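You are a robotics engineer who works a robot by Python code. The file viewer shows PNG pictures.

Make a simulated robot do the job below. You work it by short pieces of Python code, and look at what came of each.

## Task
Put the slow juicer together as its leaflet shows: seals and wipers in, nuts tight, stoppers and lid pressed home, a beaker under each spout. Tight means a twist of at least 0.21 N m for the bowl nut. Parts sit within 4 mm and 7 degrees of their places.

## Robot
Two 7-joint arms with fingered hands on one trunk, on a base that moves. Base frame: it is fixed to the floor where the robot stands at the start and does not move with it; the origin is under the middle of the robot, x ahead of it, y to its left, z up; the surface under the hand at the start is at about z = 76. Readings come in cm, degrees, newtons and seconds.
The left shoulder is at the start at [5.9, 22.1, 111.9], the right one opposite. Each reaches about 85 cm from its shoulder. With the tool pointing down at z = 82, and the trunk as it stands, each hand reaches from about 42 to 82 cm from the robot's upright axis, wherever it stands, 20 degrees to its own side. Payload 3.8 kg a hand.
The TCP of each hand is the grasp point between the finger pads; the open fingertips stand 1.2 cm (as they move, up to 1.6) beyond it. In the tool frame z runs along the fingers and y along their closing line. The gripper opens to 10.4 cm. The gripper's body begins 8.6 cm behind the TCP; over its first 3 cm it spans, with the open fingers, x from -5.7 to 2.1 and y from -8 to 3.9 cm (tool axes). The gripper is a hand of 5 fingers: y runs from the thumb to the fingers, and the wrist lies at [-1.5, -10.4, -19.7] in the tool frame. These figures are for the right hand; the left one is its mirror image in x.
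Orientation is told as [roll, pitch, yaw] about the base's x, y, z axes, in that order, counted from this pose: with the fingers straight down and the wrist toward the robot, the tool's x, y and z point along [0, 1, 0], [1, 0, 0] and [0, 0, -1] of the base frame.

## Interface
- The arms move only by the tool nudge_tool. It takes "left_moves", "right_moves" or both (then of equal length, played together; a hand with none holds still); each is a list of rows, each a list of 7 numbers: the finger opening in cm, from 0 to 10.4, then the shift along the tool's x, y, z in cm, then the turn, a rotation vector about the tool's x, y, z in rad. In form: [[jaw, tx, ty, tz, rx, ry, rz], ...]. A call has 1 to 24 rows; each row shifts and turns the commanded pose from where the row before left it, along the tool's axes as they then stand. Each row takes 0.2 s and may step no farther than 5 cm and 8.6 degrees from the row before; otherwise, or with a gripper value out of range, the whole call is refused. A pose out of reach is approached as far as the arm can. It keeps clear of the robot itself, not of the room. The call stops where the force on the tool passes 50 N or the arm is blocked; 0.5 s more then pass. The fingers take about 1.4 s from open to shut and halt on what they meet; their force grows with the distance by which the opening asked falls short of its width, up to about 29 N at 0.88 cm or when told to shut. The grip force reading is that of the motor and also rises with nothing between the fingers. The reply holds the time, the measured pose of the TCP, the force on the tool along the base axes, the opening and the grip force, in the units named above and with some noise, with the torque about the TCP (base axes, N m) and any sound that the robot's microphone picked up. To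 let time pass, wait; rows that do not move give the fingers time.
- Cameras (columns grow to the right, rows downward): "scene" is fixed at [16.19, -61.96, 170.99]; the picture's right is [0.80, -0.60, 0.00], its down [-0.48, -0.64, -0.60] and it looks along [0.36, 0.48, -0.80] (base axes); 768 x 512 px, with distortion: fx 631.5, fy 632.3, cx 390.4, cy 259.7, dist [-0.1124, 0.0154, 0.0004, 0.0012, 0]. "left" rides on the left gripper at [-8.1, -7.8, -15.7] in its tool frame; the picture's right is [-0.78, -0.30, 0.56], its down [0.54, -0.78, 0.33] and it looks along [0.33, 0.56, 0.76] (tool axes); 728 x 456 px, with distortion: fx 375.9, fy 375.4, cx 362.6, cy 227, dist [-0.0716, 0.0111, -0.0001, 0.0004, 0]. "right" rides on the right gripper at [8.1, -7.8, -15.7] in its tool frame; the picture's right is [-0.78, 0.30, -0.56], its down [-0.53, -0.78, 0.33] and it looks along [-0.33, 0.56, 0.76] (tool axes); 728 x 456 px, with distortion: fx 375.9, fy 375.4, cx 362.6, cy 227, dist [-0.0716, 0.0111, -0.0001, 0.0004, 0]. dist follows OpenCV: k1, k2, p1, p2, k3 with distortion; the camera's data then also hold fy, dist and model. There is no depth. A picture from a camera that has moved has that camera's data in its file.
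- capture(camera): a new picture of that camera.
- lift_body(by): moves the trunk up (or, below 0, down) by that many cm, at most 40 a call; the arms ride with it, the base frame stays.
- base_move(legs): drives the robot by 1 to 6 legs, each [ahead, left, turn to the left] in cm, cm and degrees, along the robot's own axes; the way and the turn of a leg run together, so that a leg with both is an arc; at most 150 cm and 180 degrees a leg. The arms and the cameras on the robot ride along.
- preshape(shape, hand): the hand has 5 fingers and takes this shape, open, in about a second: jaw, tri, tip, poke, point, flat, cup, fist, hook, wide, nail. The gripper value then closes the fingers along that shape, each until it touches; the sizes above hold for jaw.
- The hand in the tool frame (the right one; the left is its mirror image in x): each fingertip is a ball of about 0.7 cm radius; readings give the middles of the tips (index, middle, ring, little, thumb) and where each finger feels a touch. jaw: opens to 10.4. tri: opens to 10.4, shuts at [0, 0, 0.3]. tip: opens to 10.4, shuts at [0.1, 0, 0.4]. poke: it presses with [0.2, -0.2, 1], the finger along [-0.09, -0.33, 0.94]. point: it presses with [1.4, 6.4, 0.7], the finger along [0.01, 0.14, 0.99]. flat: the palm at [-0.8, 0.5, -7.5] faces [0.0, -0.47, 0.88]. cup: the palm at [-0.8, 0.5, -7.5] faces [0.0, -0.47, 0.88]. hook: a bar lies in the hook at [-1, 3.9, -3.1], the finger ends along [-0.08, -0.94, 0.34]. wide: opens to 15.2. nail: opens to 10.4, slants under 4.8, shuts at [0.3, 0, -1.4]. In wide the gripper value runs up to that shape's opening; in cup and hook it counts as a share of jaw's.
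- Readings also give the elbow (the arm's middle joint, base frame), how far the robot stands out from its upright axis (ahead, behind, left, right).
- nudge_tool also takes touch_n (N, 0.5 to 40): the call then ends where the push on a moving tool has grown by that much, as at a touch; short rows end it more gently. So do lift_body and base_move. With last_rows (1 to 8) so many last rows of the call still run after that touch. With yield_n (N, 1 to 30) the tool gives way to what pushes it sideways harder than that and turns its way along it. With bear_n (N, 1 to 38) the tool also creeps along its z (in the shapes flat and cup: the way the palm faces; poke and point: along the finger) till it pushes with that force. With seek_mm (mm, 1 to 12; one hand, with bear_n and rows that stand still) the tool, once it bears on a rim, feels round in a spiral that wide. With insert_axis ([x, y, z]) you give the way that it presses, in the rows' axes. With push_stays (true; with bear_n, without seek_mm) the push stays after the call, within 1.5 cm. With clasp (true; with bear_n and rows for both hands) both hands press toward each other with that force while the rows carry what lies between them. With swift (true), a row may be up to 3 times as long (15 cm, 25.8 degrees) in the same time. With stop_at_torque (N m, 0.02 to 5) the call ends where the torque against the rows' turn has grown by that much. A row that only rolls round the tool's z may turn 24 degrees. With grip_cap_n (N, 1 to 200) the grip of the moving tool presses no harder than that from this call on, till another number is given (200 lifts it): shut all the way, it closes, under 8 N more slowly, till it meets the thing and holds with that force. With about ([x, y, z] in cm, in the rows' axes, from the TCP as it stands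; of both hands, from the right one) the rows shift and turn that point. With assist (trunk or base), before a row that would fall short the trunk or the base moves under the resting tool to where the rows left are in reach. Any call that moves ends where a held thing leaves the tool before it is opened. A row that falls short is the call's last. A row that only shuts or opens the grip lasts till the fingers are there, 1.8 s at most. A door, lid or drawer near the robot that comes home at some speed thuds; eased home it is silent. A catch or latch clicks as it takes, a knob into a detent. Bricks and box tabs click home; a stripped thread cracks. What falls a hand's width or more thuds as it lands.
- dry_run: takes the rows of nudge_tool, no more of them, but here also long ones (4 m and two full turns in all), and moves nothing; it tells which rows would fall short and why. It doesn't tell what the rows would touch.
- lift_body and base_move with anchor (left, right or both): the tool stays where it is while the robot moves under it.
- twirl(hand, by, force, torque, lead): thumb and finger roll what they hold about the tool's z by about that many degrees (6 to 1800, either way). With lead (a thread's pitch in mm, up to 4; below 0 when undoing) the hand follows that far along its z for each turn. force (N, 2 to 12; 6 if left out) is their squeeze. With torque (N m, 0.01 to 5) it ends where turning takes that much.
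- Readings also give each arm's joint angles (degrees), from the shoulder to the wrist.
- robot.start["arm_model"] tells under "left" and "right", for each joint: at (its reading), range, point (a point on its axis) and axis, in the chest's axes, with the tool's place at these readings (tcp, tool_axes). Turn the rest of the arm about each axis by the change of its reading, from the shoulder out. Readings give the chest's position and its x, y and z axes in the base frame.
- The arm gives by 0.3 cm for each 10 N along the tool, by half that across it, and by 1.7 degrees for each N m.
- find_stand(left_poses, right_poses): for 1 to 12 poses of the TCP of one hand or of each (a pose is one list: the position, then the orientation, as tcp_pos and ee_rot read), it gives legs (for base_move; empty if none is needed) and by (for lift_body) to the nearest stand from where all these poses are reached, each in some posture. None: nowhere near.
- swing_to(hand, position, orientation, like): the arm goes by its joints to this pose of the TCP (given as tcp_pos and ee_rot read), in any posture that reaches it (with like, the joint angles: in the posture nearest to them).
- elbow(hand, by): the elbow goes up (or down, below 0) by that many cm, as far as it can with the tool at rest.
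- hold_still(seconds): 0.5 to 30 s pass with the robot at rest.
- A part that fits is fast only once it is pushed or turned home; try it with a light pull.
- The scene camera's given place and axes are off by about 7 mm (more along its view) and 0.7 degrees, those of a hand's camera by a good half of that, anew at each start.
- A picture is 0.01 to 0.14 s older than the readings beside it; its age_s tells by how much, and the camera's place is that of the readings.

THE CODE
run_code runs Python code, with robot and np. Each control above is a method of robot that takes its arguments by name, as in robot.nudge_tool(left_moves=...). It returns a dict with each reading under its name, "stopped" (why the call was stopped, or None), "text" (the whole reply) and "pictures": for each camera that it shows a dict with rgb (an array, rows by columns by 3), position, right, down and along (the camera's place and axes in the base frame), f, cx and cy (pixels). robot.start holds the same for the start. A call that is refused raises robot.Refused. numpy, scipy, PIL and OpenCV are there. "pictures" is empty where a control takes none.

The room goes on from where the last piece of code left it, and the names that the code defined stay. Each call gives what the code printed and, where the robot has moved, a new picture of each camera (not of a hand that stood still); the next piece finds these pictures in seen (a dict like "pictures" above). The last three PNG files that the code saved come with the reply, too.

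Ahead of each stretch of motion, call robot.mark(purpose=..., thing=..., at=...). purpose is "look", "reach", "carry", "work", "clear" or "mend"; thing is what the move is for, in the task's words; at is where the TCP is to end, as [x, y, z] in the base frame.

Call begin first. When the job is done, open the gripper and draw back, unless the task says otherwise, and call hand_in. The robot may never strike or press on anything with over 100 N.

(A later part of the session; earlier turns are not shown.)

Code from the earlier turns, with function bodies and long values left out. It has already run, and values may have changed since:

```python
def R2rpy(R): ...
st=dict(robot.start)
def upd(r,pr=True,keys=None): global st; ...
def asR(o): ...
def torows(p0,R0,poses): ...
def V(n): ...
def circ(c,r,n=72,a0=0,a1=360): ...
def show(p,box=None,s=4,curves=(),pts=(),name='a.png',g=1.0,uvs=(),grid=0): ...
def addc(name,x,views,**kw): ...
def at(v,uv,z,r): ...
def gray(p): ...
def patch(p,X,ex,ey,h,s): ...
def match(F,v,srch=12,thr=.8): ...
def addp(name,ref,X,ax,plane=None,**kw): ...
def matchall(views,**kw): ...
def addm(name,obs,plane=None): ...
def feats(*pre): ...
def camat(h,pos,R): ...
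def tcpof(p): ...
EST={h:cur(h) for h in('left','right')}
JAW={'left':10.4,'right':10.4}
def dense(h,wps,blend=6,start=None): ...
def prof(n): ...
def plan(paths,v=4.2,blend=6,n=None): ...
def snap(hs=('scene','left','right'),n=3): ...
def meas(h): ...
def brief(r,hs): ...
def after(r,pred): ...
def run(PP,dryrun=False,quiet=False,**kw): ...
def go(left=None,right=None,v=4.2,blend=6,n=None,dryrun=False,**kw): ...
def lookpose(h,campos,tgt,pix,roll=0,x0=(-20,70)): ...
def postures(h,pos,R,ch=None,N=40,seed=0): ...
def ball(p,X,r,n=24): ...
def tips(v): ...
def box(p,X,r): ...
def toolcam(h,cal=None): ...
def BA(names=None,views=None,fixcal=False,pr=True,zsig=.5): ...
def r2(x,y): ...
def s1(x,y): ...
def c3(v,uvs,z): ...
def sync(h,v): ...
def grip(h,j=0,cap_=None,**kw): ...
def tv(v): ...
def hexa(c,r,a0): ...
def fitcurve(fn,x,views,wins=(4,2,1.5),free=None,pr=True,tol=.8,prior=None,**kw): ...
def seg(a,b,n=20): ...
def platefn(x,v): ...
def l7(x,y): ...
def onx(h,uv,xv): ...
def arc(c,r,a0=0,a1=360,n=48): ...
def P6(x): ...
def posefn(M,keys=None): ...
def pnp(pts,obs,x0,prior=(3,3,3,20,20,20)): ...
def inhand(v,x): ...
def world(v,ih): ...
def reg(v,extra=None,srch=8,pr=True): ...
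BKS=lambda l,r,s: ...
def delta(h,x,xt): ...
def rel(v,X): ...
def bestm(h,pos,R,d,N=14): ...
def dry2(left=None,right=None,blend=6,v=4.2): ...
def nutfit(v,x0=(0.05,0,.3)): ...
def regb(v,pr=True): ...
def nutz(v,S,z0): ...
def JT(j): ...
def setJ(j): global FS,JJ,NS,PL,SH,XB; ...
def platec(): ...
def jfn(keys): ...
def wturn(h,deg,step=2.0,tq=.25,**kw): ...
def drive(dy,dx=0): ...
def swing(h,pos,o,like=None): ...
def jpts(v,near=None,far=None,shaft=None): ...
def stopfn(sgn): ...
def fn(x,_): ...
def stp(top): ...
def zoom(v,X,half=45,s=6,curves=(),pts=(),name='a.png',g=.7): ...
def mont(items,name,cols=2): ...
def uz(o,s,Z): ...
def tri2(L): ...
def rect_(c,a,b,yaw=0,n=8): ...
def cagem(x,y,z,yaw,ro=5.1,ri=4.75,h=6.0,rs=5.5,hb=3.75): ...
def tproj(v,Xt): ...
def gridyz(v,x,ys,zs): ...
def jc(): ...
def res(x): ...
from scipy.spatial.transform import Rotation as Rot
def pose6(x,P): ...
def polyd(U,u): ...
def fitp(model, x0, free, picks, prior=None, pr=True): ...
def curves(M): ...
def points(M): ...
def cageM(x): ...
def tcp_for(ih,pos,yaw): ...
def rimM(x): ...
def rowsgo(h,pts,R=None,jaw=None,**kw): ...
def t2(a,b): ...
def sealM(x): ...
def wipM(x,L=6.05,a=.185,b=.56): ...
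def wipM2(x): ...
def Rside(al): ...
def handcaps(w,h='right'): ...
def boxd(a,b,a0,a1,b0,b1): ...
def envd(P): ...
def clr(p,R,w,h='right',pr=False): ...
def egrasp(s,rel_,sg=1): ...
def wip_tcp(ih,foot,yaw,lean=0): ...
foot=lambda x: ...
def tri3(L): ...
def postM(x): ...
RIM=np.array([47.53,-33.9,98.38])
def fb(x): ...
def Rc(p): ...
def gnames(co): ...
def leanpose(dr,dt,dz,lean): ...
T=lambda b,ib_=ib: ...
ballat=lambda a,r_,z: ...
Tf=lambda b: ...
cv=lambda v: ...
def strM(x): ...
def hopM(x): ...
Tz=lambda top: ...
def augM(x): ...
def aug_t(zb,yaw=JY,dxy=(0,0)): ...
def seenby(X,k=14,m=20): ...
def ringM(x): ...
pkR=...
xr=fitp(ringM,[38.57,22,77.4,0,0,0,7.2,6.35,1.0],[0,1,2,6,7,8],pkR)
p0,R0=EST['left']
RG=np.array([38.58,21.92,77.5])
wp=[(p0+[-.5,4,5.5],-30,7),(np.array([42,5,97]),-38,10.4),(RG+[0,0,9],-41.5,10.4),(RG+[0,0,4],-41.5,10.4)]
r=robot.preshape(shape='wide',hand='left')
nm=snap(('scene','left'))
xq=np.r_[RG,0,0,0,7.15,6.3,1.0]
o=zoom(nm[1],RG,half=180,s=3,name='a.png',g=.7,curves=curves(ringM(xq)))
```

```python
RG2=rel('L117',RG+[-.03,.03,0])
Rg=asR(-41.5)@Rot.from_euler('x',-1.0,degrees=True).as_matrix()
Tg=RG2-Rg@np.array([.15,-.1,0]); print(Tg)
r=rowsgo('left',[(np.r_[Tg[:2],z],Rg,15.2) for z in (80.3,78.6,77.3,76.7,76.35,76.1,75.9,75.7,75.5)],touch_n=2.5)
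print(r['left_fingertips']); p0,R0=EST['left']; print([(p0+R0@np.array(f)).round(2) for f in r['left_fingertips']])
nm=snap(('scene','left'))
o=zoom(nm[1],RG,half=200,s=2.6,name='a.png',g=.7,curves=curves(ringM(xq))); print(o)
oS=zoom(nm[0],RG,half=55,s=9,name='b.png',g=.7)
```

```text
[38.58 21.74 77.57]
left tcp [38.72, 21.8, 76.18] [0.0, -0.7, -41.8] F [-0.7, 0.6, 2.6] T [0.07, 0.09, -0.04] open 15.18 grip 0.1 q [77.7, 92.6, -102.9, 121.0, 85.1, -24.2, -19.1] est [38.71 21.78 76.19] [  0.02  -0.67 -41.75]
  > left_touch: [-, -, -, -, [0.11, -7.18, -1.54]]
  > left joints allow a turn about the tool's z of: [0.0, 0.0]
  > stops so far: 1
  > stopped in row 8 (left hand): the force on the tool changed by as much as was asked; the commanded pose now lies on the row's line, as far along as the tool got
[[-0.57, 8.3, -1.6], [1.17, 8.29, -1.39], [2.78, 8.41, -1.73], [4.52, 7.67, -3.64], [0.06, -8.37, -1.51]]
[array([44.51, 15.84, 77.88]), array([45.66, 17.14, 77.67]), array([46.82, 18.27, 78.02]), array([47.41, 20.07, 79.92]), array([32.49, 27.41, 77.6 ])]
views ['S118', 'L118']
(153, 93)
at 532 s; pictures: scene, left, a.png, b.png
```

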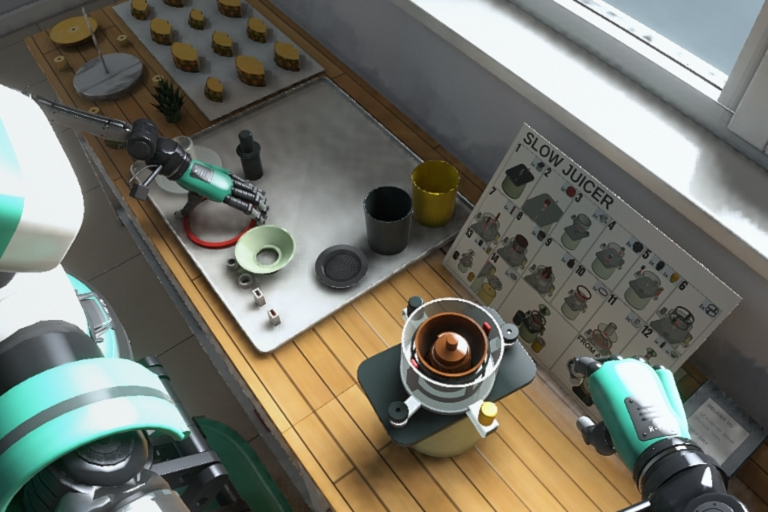

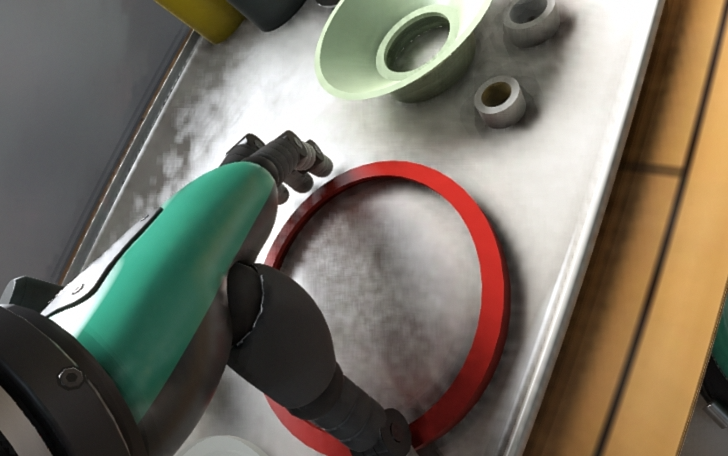

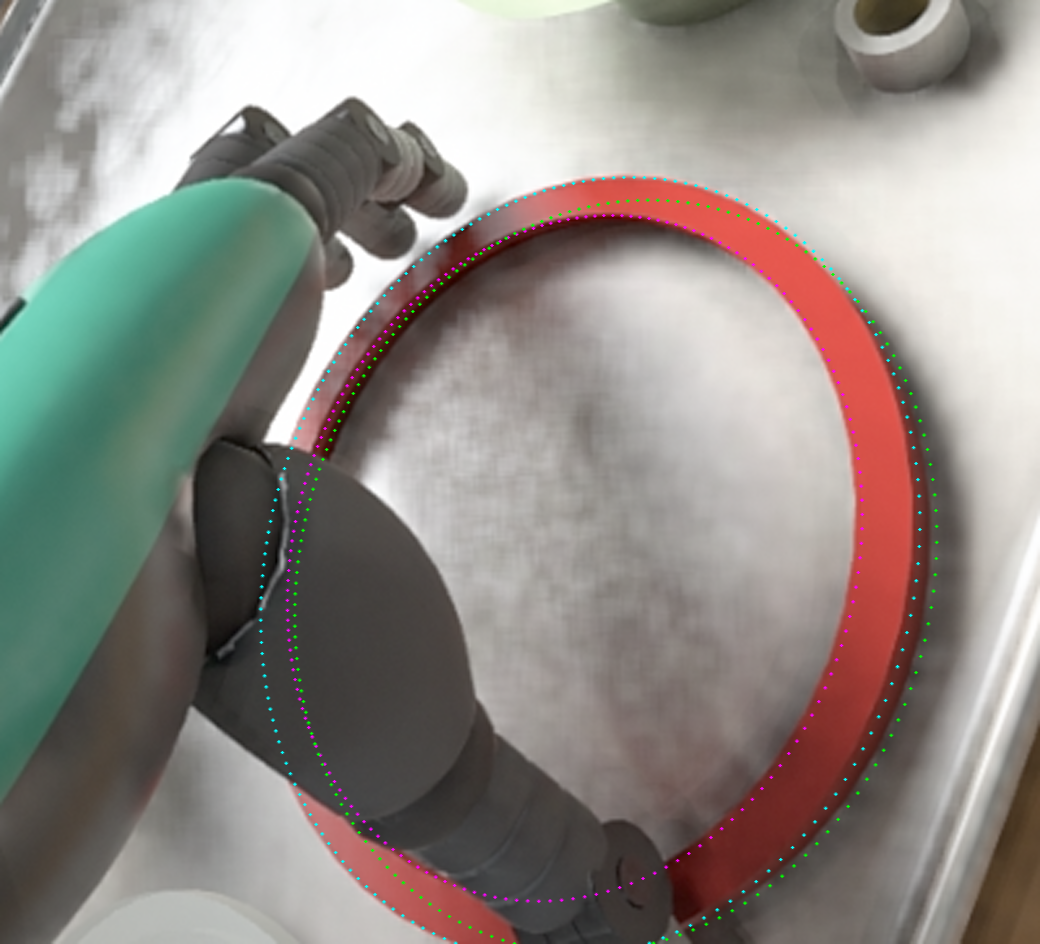

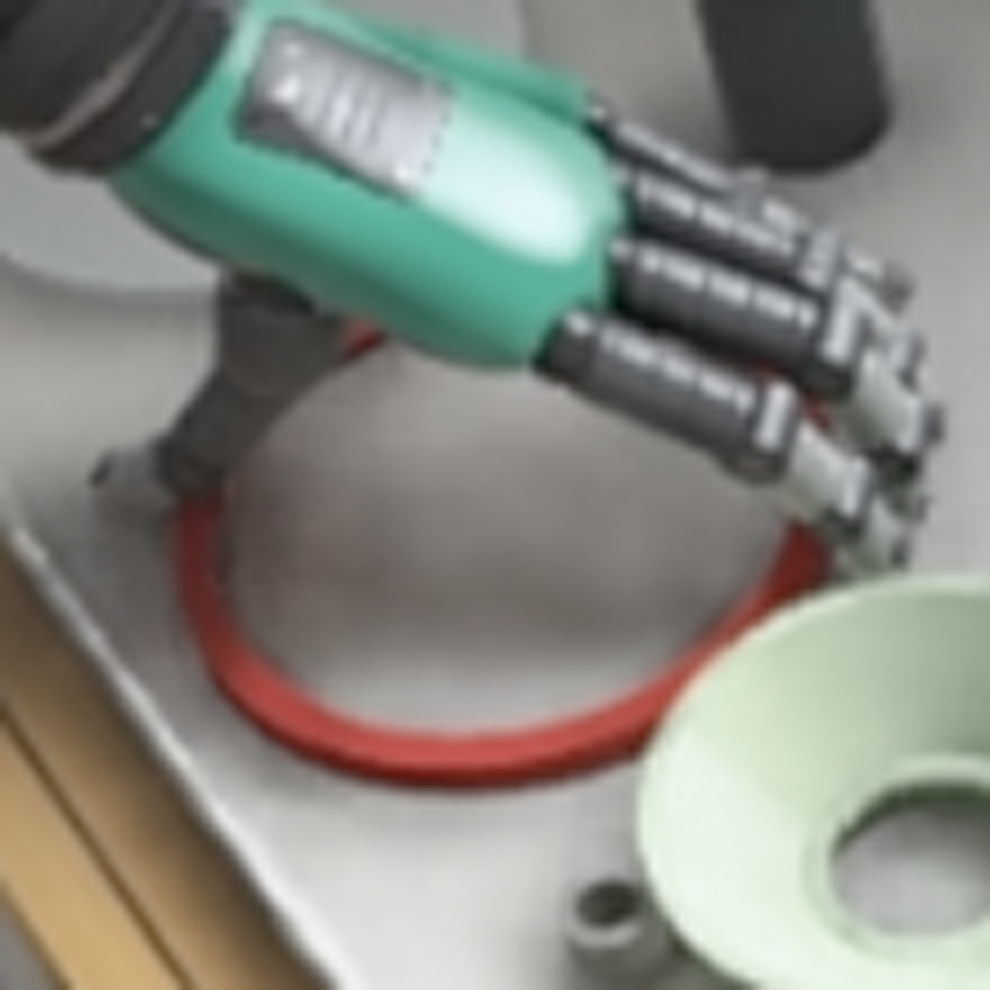

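```python
def pinchpt(c,yaw,z,rr=6.72): return np.r_[c[0]+rr*np.cos(np.radians(yaw)),c[1]+rr*np.sin(np.radians(yaw)),z]
for yw in (-40,-50,-65,-80):
    print(yw); dry2(left=[(pinchpt(RG,-41.5,82),-41.5,3),(pinchpt(RG,-41.5,77),-41.5,3),(pinchpt(RG,-41.5,90),-41.5,3),(pinchpt(RIM+[-2,10,0],yw,104),yw,3),(pinchpt(RIM,yw,102),yw,3),(pinchpt(RIM,yw,98),yw,3)],blend=1)
```

```text
-40
23 ['every row is in reach']
-50
24 ['every row is in reach']
-65
24 ['left hand would fall short: row 22 (row 22: joint 2 at its end (1 is at the shoulder); short by 0.6 cm and 0.0 degrees; the last pose is in reach with the trunk moved by -5.0 cm; with assist the robot looks for a place from which the rows are in reach)']
-80
24 ['left hand would fall short: row 22 (row 22: joint 2 at its end (1 is at the shoulder); short by 1.3 cm and 0.0 degrees; no clear posture reaches the last pose from here; it does with the base 10.0 cm ahead and 0.0 to the left; it does with the tool turned by [-9.0, -12.0, 0.0] degrees about the base axes; with assist the robot looks for a place from which the rows are in reach)']
at 532 s; pictures: scene
```

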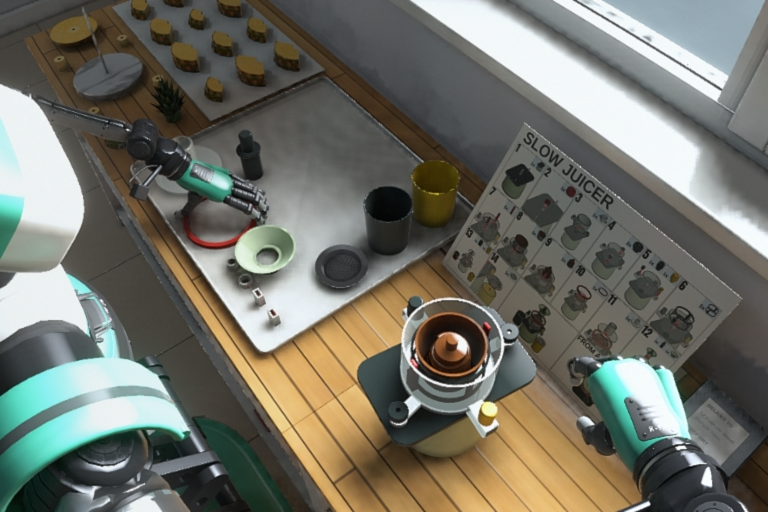

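```python
p0,R0=EST['left']
RG3=rel('L118',RG); print(RG3)
Pp=pinchpt(RG3,-41.5,80.3)
robot.mark(purpose='mend',thing='big ring seal',at=[round(Pp[0],1),round(Pp[1],1),77.5])
r=go(left=[(p0+[0,0,2.2],R0,15.2),(Pp,-41.5,15.2)],blend=2)
r=robot.preshape(shape='tri',hand='left'); upd(r,False); JAW['left']=10.4
p0,R0=EST['left']
r=rowsgo('left',[(p0+[0,0,-.2],-41.5,2.6),(p0+[0,0,-.5],-41.5,2.6),(p0+[0,0,-.8],-41.5,2.6),(p0+[0,0,-1.0],-41.5,2.6)])
print(r['left_fingertips'])
nm=snap(('scene','left'))
o=zoom(nm[1],Pp+[-1,1,-2.8],half=150,s=3.4,name='a.png',g=.7,curves=curves(ringM(xq))); print(o)
```

```text
[38.59 21.94 77.5 ]
left tcp [43.56, 17.35, 80.3] [-0.1, -0.3, -41.3] F [-0.2, -0.5, 0.3] T [-0.03, 0.01, -0.02] open 15.2 grip 0.1 q [81.2, 84.1, -96.4, 120.3, 78.9, -33.4, -4.6] est [43.6  17.47 80.29] [ -0.03  -0.1  -41.41]
  > left joints allow a turn about the tool's z of: [180.0, -150.0]
  > stops so far: 1
left tcp [43.58, 17.36, 79.32] [-0.1, -0.3, -41.3] F [0.3, -0.3, -0.7] T [0.02, -0.02, 0.0] open 4.02 grip 0.1 q [80.2, 83.3, -96.9, 119.3, 78.0, -32.1, -4.4] est [43.58 17.44 79.31] [ -0.01  -0.09 -41.41]
  > left joints allow a turn about the tool's z of: [180.0, -150.0]
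  > stops so far: 1
[[-0.85, 2.21, 0.4], [0.89, 2.22, 0.39], [2.52, -0.72, -5.51], [3.65, -0.77, -6.2], [-0.06, -3.25, 0.26]]
views ['S119', 'L119']
(242, 176)
at 535 s; pictures: scene, left, a.png
```

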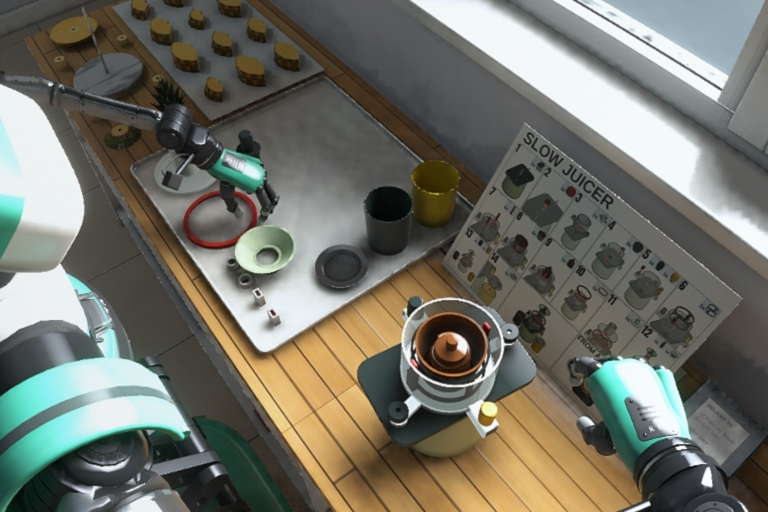

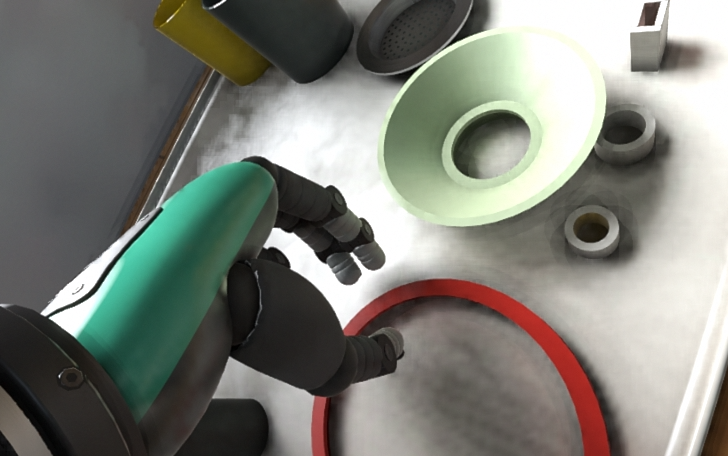

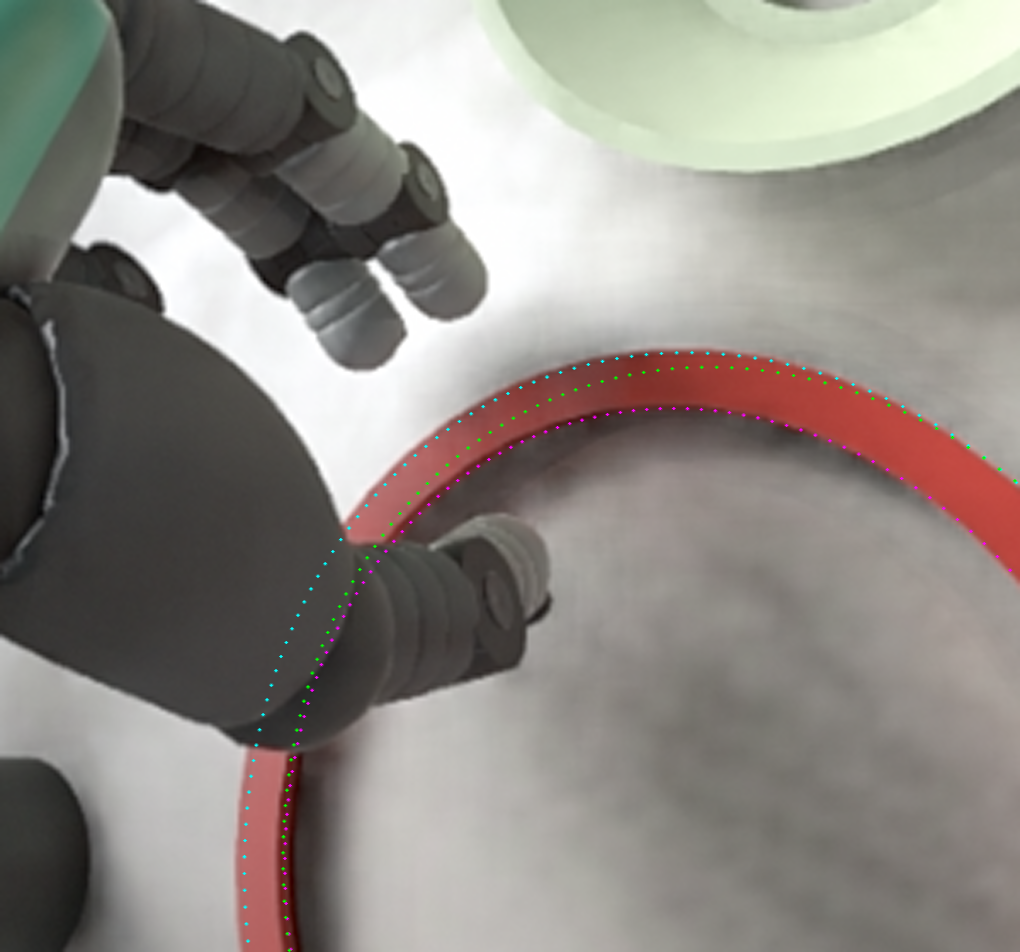

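```python
p0,R0=EST['left']
robot.mark(purpose='reach',thing='big ring seal',at=[round(p0[0],1),round(p0[1],1),77.6])
c_=p0[:2]+[.03,-.03]
r=rowsgo('left',[(np.r_[c_,z],-41.5,2.6) for z in (78.7,78.2,77.9,77.7,77.55,77.4,77.25)],touch_n=2)
p0,R0=EST['left']; print([(p0+R0@np.array(f)).round(2) for f in r['left_fingertips']])
r=rowsgo('left',[(p0+[0,0,.06],R0,2.6),(p0+[0,0,.06],R0,0)],grip_cap_n=9); r=grip('left',0,9)
p0,R0=EST['left']
robot.mark(purpose='carry',thing='big ring seal',at=[52.8,-38,98.7])
r=rowsgo('left',[p0+[0,0,z] for z in (.3,.9,1.7,2.5,3)]); print(r['left_fingertips'])
nm=snap(('scene','left'))
xq2=xq.copy(); xq2[2]+=3
o=zoom(nm[1],xq2[:3]+[3,-3,0],half=180,s=2.8,name='a.png',g=.7,curves=curves(ringM(xq2))); print(o)
oS=zoom(nm[0],xq2[:3],half=55,s=9,name='b.png',g=.7,curves=curves(ringM(xq2))); print(oS)
```

```text
left tcp [43.52, 17.38, 77.79] [-0.1, -0.3, -41.3] F [0.5, -0.3, 1.6] T [0.01, -0.02, 0.01] open 2.6 grip 0.0 q [78.4, 82.0, -97.6, 117.7, 76.4, -30.0, -3.9] est [43.56 17.38 77.74] [ -0.07  -0.28 -41.29]
  > left_touch: [-, -, -, -, [-0.4, -2.39, 1.17]]
  > left joints allow a turn about the tool's z of: [180.0, 0.0]
  > stops so far: 1
  > stopped in row 6 (left hand): the force on the tool changed by as much as was asked; the commanded pose now lies on the row's line, as far along as the tool got
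[array([44.39, 15.39, 77.33]), array([45.7 , 16.7 , 77.28]), array([44.66, 19.74, 83.36]), array([45.37, 20.65, 83.93]), array([42.02, 18.77, 77.44])]
left tcp [43.57, 17.44, 77.83] [-0.1, -0.3, -41.8] F [0.0, 0.1, 0.2] T [-0.01, 0.02, -0.01] open 0.21 grip 8.4 q [78.5, 82.1, -97.6, 117.7, 77.4, -30.0, -5.3] est [43.57 17.39 77.78] [ -0.06  -0.28 -41.47]
  > left_touch: [[-0.77, 0.14, 0.37], [0.8, 0.23, 0.34], -, -, [0.02, -0.46, 0.32]]
  > left joints allow a turn about the tool's z of: [180.0, 0.0]
  > stops so far: 1
left tcp [43.42, 17.37, 77.92] [-0.1, -0.3, -41.8] F [0.2, 0.3, -0.1] T [0.01, 0.0, -0.03] open 0.17 grip 9.1 q [78.5, 82.2, -97.5, 117.7, 77.4, -30.1, -5.3] est [43.55 17.38 77.79] [ -0.05  -0.28 -41.58]
  > left_mean force: [-0.14, 0.01, -0.08]
  > left_touch: [[-0.84, 0.21, 0.37], [0.85, 0.19, 0.42], -, -, [-0.01, -0.64, 0.32]]
  > right_mean force: [-0.04, 0.02, 0.73]
  > left joints allow a turn about the tool's z of: [180.0, 0.0]
  > stops so far: 1
[[-0.9, 0.69, 0.34], [0.73, 0.61, 0.39], [2.55, -0.65, -6.32], [3.69, -0.65, -6.81], [0.01, -1.04, 0.28]]
left tcp [43.59, 17.41, 80.88] [-0.1, -0.3, -41.8] F [-0.3, -0.8, 1.0] T [-0.01, -0.03, -0.04] open 0.12 grip 9.1 q [80.5, 84.1, -94.8, 120.3, 80.2, -34.3, -5.8] est [43.57 17.39 80.81] [ -0.06  -0.28 -41.64]
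  > left_touch: [[-0.82, 0.2, 0.43], [0.79, 0.06, 0.54], -, -, [0.05, -0.59, 0.29]]
  > left joints allow a turn about the tool's z of: [180.0, -150.0]
  > stops so far: 1
[[-0.9, 0.69, 0.34], [0.84, 0.58, 0.43], [2.43, -0.54, -6.57], [3.66, -0.63, -7.11], [-0.08, -1.15, 0.34]]
views ['S120', 'L120']
(211, 160)
(161, 151)
at 541 s; pictures: scene, left, a.png, b.png
```

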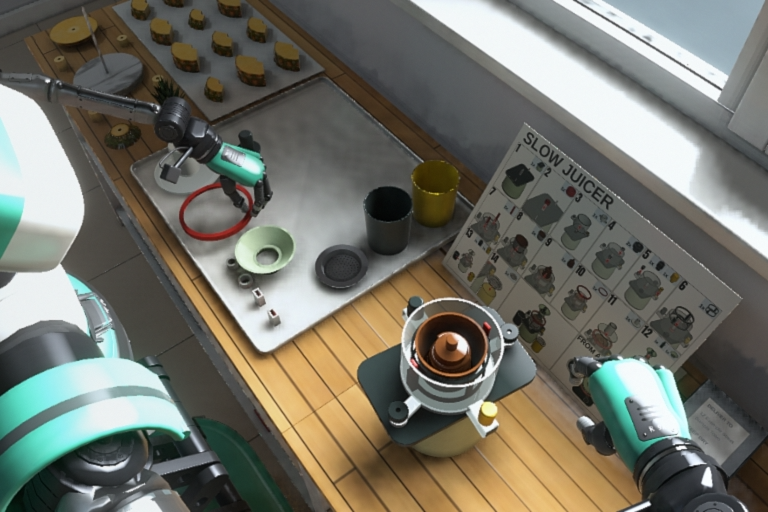

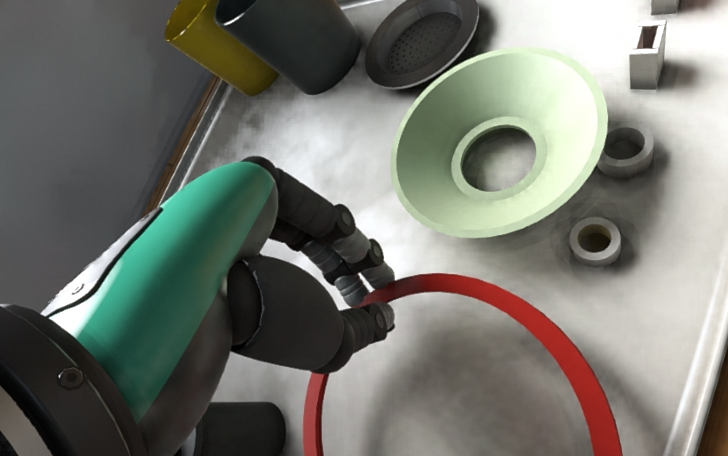

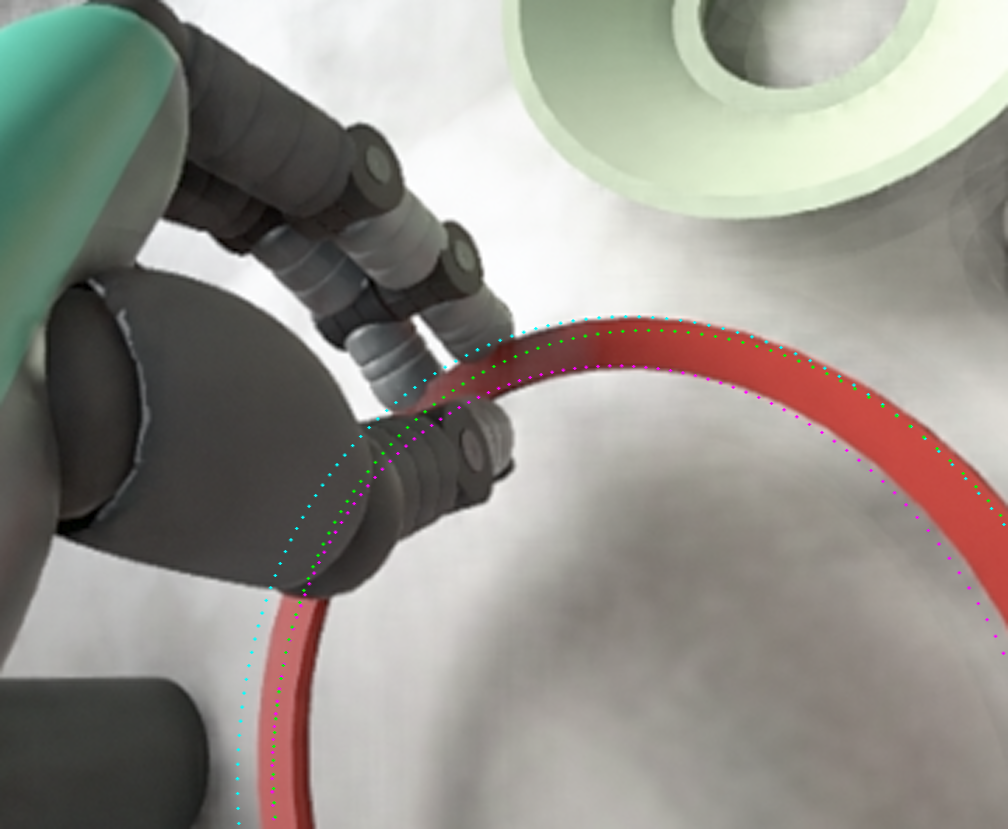

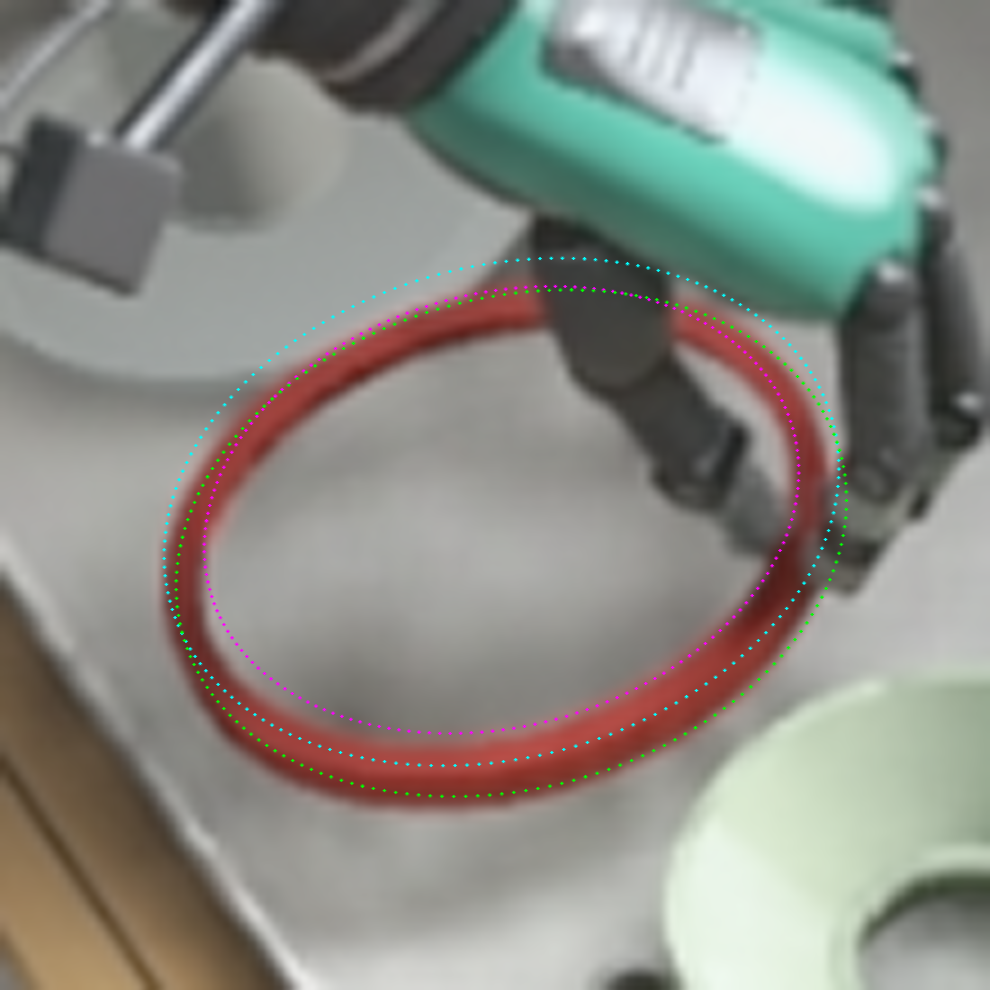

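```python
pkS=[('L120',o,2.8,dict(to=[(520,338),(640,317),(780,345),(900,410),(1000,508),(280,605),(260,700),(260,800)],ti=[(520,392),(640,366),(760,385),(870,450),(960,545),(1003,620),(310,605),(295,700),(295,800)])),
     ('S120',oS,9,dict(to=[(165,590),(200,470),(300,365),(400,312),(500,287),(750,335),(812,410)],ti=[(205,590),(250,690),(350,740),(450,747),(600,720),(720,645)],bo=[(250,760),(350,803),(450,812),(600,785),(730,715)]))]
xr2=fitp(ringM,xq2,[0,1,2,3,4],pkS)
IHr=inhand('L120',xr2[:6]); print(IHr[0],Rot.from_matrix(IHr[1]).as_euler('xyz',degrees=True))
Tp,Rp=tcp_for(IHr,np.r_[RIM[:2],102.0],3.5); print(Tp,R2rpy(Rp))
p0,R0=EST['left']
wp=[(p0+[.5,-1,9],R0),(np.array([50,-8,102]),Rp),(Tp+[-.5,5,1.5],Rp),(Tp,Rp)]
dry2(left=wp+[(Tp-[0,0,4],Rp)],blend=5)
```

```text
fit [38.43 21.84 80.07 -1.76 -1.67  0.    7.15  6.3   1.  ] rms 0.95 max 2.73
[-0.15 -6.88  0.71] [178.46   1.53  48.32]
[ 53.05 -38.05 102.45] [  0.14   2.17 -38.16]
19 ['left hand would fall short: row 17, 18 (row 17: joint 2 at its end (1 is at the shoulder); short by 1.1 cm and 0.0 degrees; no clear posture reaches the last pose from here; it does with the base 10.0 cm ahead and 0.0 to the left; it does with the tool turned by [-9.0, -12.0, 0.0] degrees about the base axes; with assist the robot looks for a place from which the rows are in reach)']
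at 541 s; pictures: scene
```

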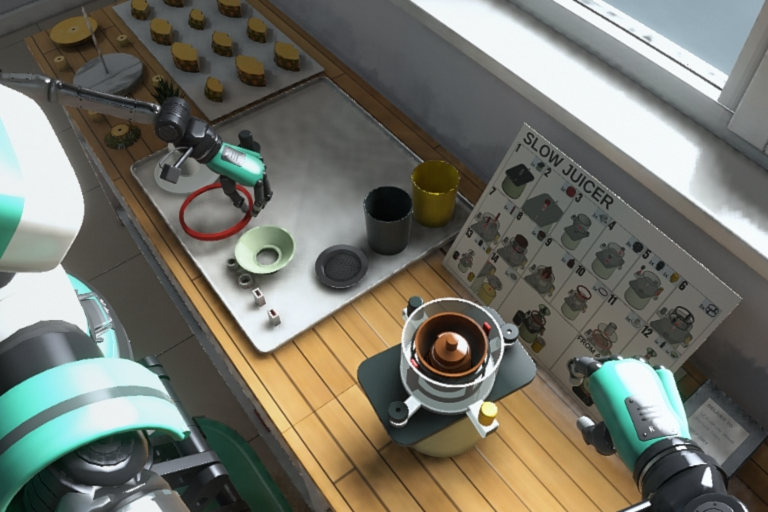

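```python
def tryr(yaw,comp):
    Tp,Rp=tcp_for(IHr,np.r_[RIM[:2],101.3],yaw)
    if comp<1:
        R1=asR(R2rpy(Rp)[2]); Rp=R1@Rot.from_rotvec(Rot.from_matrix(R1.T@Rp).as_rotvec()*comp).as_matrix(); Tp=np.r_[RIM[:2],101.3]-Rp@IHr[0]
    wp=[(p0+[.5,-1,9],R0),(np.array([50,-8,102]),Rp),(Tp+[-.5,5,1.5],Rp),(Tp,Rp)]
    PP=plan({'left':wp+[(Tp-[0,0,3],Rp)]},4.2,5)['left']
    t=robot.dry_run(left_moves=torows(p0,R0,PP))['text'].split('\n')[0]
    print(yaw,comp,Tp.round(1),R2rpy(Rp).round(1),t[:130])
for yaw in (12,3.5,-8,-16):
    for comp in (0,1): tryr(yaw,comp)
```

```text
12 0 [ 53.6 -37.2 102. ] [  0.    0.  -29.7] left hand would fall short: row 18 (row 18: joint 2 at its end (1 is at the shoulder); short by 1.3 cm and 0.0 degrees; no clear p
12 1 [ 53.6 -37.2 101.8] [  0.1   2.2 -29.7] left hand would fall short: row 17, 18 (row 17: joint 2 at its end (1 is at the shoulder); short by 0.4 cm and 0.0 degrees; no cle
3.5 0 [ 53. -38. 102.] [  0.    0.  -38.2] left hand would fall short: row 18 (row 18: joint 2 at its end (1 is at the shoulder); short by 1.2 cm and 0.0 degrees; no clear p
3.5 1 [ 53.  -38.  101.8] [  0.1   2.2 -38.2] left hand would fall short: row 17, 18 (row 17: joint 2 at its end (1 is at the shoulder); short by 0.4 cm and 0.0 degrees; no cle
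-8 0 [ 52.1 -39.  102. ] [  0.    0.  -49.7] left hand would fall short: row 18 (row 18: joint 2 at its end (1 is at the shoulder); short by 1.3 cm and 0.0 degrees; no clear p
-8 1 [ 52.1 -39.1 101.8] [  0.1   2.2 -49.7] left hand would fall short: row 17, 18 (row 17: joint 2 at its end (1 is at the shoulder); short by 0.5 cm and 0.0 degrees; no cle
-16 0 [ 51.3 -39.6 102. ] [  0.    0.  -57.7] left hand would fall short: row 18 (row 18: joint 2 at its end (1 is at the shoulder); short by 1.8 cm and 0.0 degrees; no clear p
-16 1 [ 51.3 -39.7 101.8] [  0.1   2.2 -57.7] left hand would fall short: row 17, 18 (row 17: joint 2 at its end (1 is at the shoulder); short by 0.7 cm and 0.0 degrees; no cle
at 541 s; pictures: scene
```

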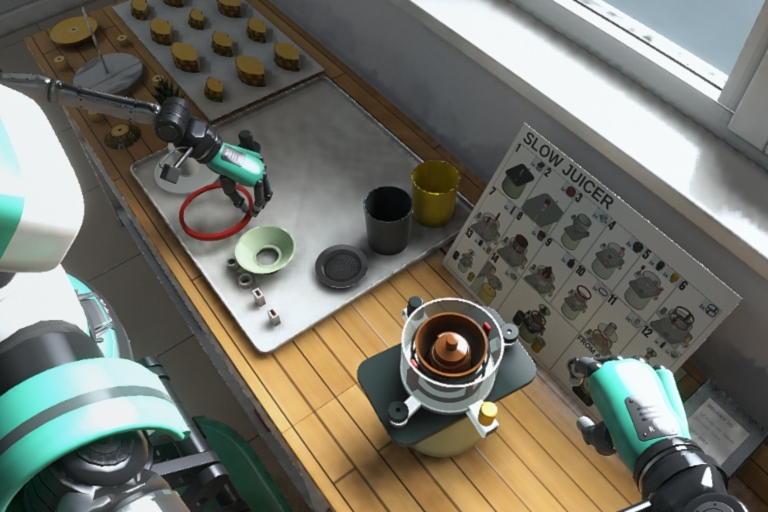

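```python
print(st.get('chest position'), st.get('stands out'), st.get('robot x, y, heading'))
for yw in (-40,-50):
    dry2(left=[(pinchpt(RG,-41.5,90),-41.5,0),(pinchpt(RIM+[-2,10,0],yw,104),yw,0),(pinchpt(RIM,yw,102),yw,0),(pinchpt(RIM,yw,98),yw,0)],blend=1)
for yw in (-40,):
  for dx in (0,-1,-2):
    Tq=pinchpt(RIM,yw,102)+[.3+dx,0,0]
    dry2(left=[(p0+[.5,-1,9],R0),(np.array([50,-8,102]),yw),(Tq+[-.5,5,1.5],yw),(Tq,yw),(Tq-[0,0,3.5],yw)],blend=5)
Tp,Rp=tcp_for(IHr,np.r_[RIM[:2],98.6],3.5)
print(robot.find_stand(left_poses=[list(Tp)+list(R2rpy(Rp)),list(Tp+[0,0,4])+list(R2rpy(Rp)),list(Tp+[2,-1,0])+list(R2rpy(Rp))])['text'])
```

```text
[1.3, -8.39, 114.25] [52.7, 31.6, 57.5, 65.5] [-0.33, -8.54, -0.0]
19 ['left hand would fall short: row 18 (row 18: joint 2 at its end (1 is at the shoulder); short by 1.3 cm and 0.0 degrees; the last pose is in reach with the trunk moved by -5.0 cm; with assist the robot looks for a place from which the rows are in reach)']
19 ['left hand would fall short: row 18 (row 18: joint 2 at its end (1 is at the shoulder); short by 1.3 cm and 0.0 degrees; the last pose is in reach with the trunk moved by -5.0 cm; with assist the robot looks for a place from which the rows are in reach)']
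19 ['left hand would fall short: row 18 (row 18: joint 2 at its end (1 is at the shoulder); short by 1.8 cm and 0.0 degrees; no clear posture reaches the last pose from here; it does with the base 10.0 cm ahead and 0.0 to the left; it does with the tool turned by [1.0, -15.0, 0.0] degrees about the base axes; with assist the robot looks for a place from which the rows are in reach)']
19 ['every row is in reach']
19 ['every row is in reach']
legs: [[-7.5, -22.5, 0.0], [0.0, 0.0, -15.0]]
by: 0.0
at 541 s; pictures: scene
```

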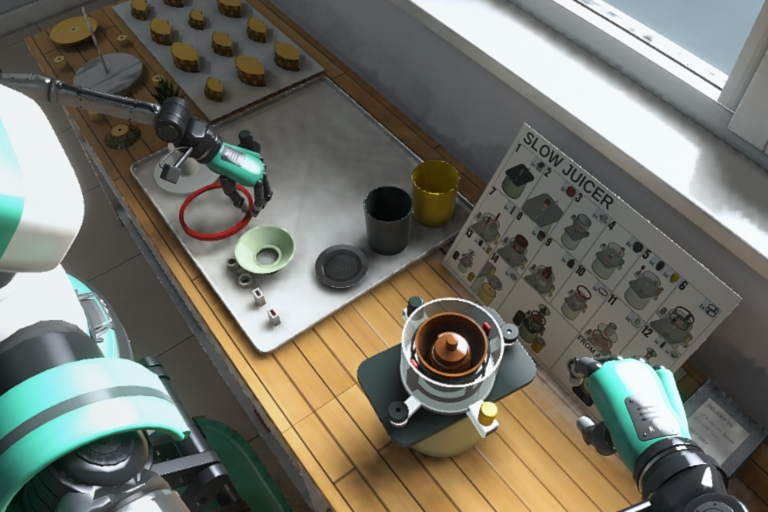

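```python
YR=-38.0; uR=np.array([np.cos(np.radians(YR)),np.sin(np.radians(YR)),0]); tR=np.array([-uR[1],uR[0],0])
def ring_t(ih,c,tilt,yaw=3.5):
    Ro=Rot.from_rotvec(-tR*np.radians(tilt)).as_matrix()@Rot.from_euler('z',yaw,degrees=True).as_matrix()
    R=Ro@ih[1].T; return np.array(c)-R@ih[0],R
for tl in (4,5,6):
    Tp,Rp=ring_t(IHr,np.r_[RIM[:2],101.5],tl); print(tl,Tp,R2rpy(Rp))
    wp=[(p0+[.5,-1,9],R0),(np.array([50,-8,102]),Rp),(Tp+[-.5,5,1.0],Rp),(Tp,Rp)]
    dry2(left=wp+[(Tp+.3*uR-[0,0,3.6],Rp)],blend=5)
```

```text
4 [ 53.01 -38.02 102.43] [  0.15  -1.83 -38.16]
19 ['left hand would fall short: row 19 (row 19: joint 2 at its end (1 is at the shoulder); short by 1.4 cm and 0.0 degrees; the last pose is in reach with the trunk moved by -5.0 cm; with assist the robot looks for a place from which the rows are in reach)']
5 [ 52.99 -38.01 102.55] [  0.15  -2.83 -38.16]
19 ['every row is in reach']
6 [ 52.98 -38.   102.67] [  0.15  -3.83 -38.16]
19 ['every row is in reach']
at 541 s; pictures: scene
```

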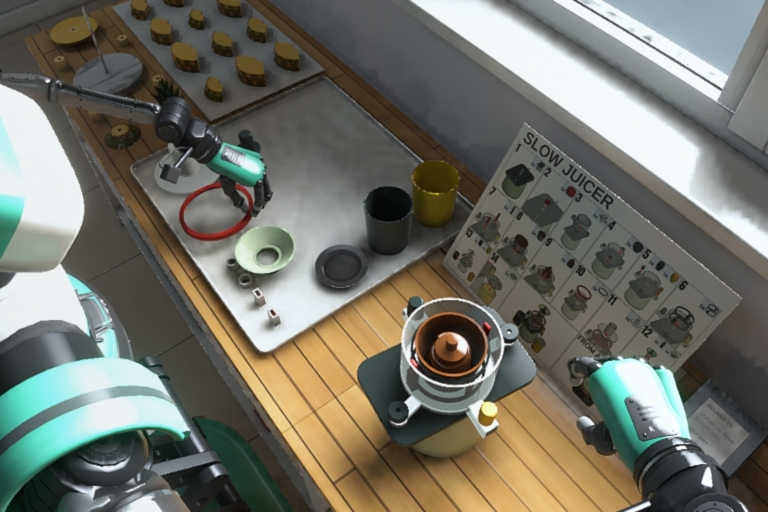

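```python
Tp,Rp=ring_t(IHr,np.r_[RIM[:2],101.3]-.15*uR,5)
wp=[(p0+[.5,-1,9],R0),(np.array([50,-8,103]),Rp),(Tp+[-.5,5,2.0],Rp),(Tp,Rp)]
r=go(left=wp,blend=5,v=3.4); print(r['left_fingertips'])
nm=snap()
for v in nm[1:]: reg(v)
xq=np.r_[world(nm[1],IHr),xr2[6:]]; print(xq[:6])
Mq=ringM(xq)
o=zoom(nm[1],xq[:3]+[2,-2,0],half=190,s=2.8,name='a.png',g=.7,curves=curves(Mq)+[circ(RIM,6.6)]); print(o)
oR=zoom(nm[2],xq[:3]+[0,0,-1],half=100,s=5.2,name='b.png',g=.6,curves=curves(Mq)+[circ(RIM,6.6)]); print(oR)
oS=zoom(nm[0],xq[:3]+[0,0,-1],half=65,s=8,name='c.png',g=.6,curves=curves(Mq)); print(oS)
```

```text
left tcp [53.0, -38.01, 102.16] [0.1, -2.8, -38.0] F [-0.1, 0.1, -0.4] T [0.0, -0.01, 0.02] open 0.02 grip 9.0 q [107.0, -22.5, -86.2, 46.8, 72.7, -62.4, 36.3] est [ 52.96 -38.01 102.09] [  0.14  -2.79 -37.94]
  > left joints allow a turn about the tool's z of: [30.0, 0.0]
  > stops so far: 1
  > stopped in row 22 (left hand): the held thing left the tool; the commanded pose is now the measured one
[[-0.87, 0.39, 0.32], [0.88, 0.23, 0.32], [2.48, -0.51, -6.38], [3.66, -0.61, -7.01], [0.05, -0.5, 0.21]]
views ['S121', 'L121', 'R121']
L121 n 12 med 0.19 [ 0.04 -0.05 -0.05  0.06  0.04 -0.02]
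R121 n 23 med 0.16 [-0.02 -0.05  0.03 -0.01 -0.    0.03]
[ 47.38 -34.01 101.    -3.33  -3.72   3.86]
(222, 179)
(109, 89)
(387, 270)
at 546 s; pictures: scene, left, a.png, b.png, c.png
```

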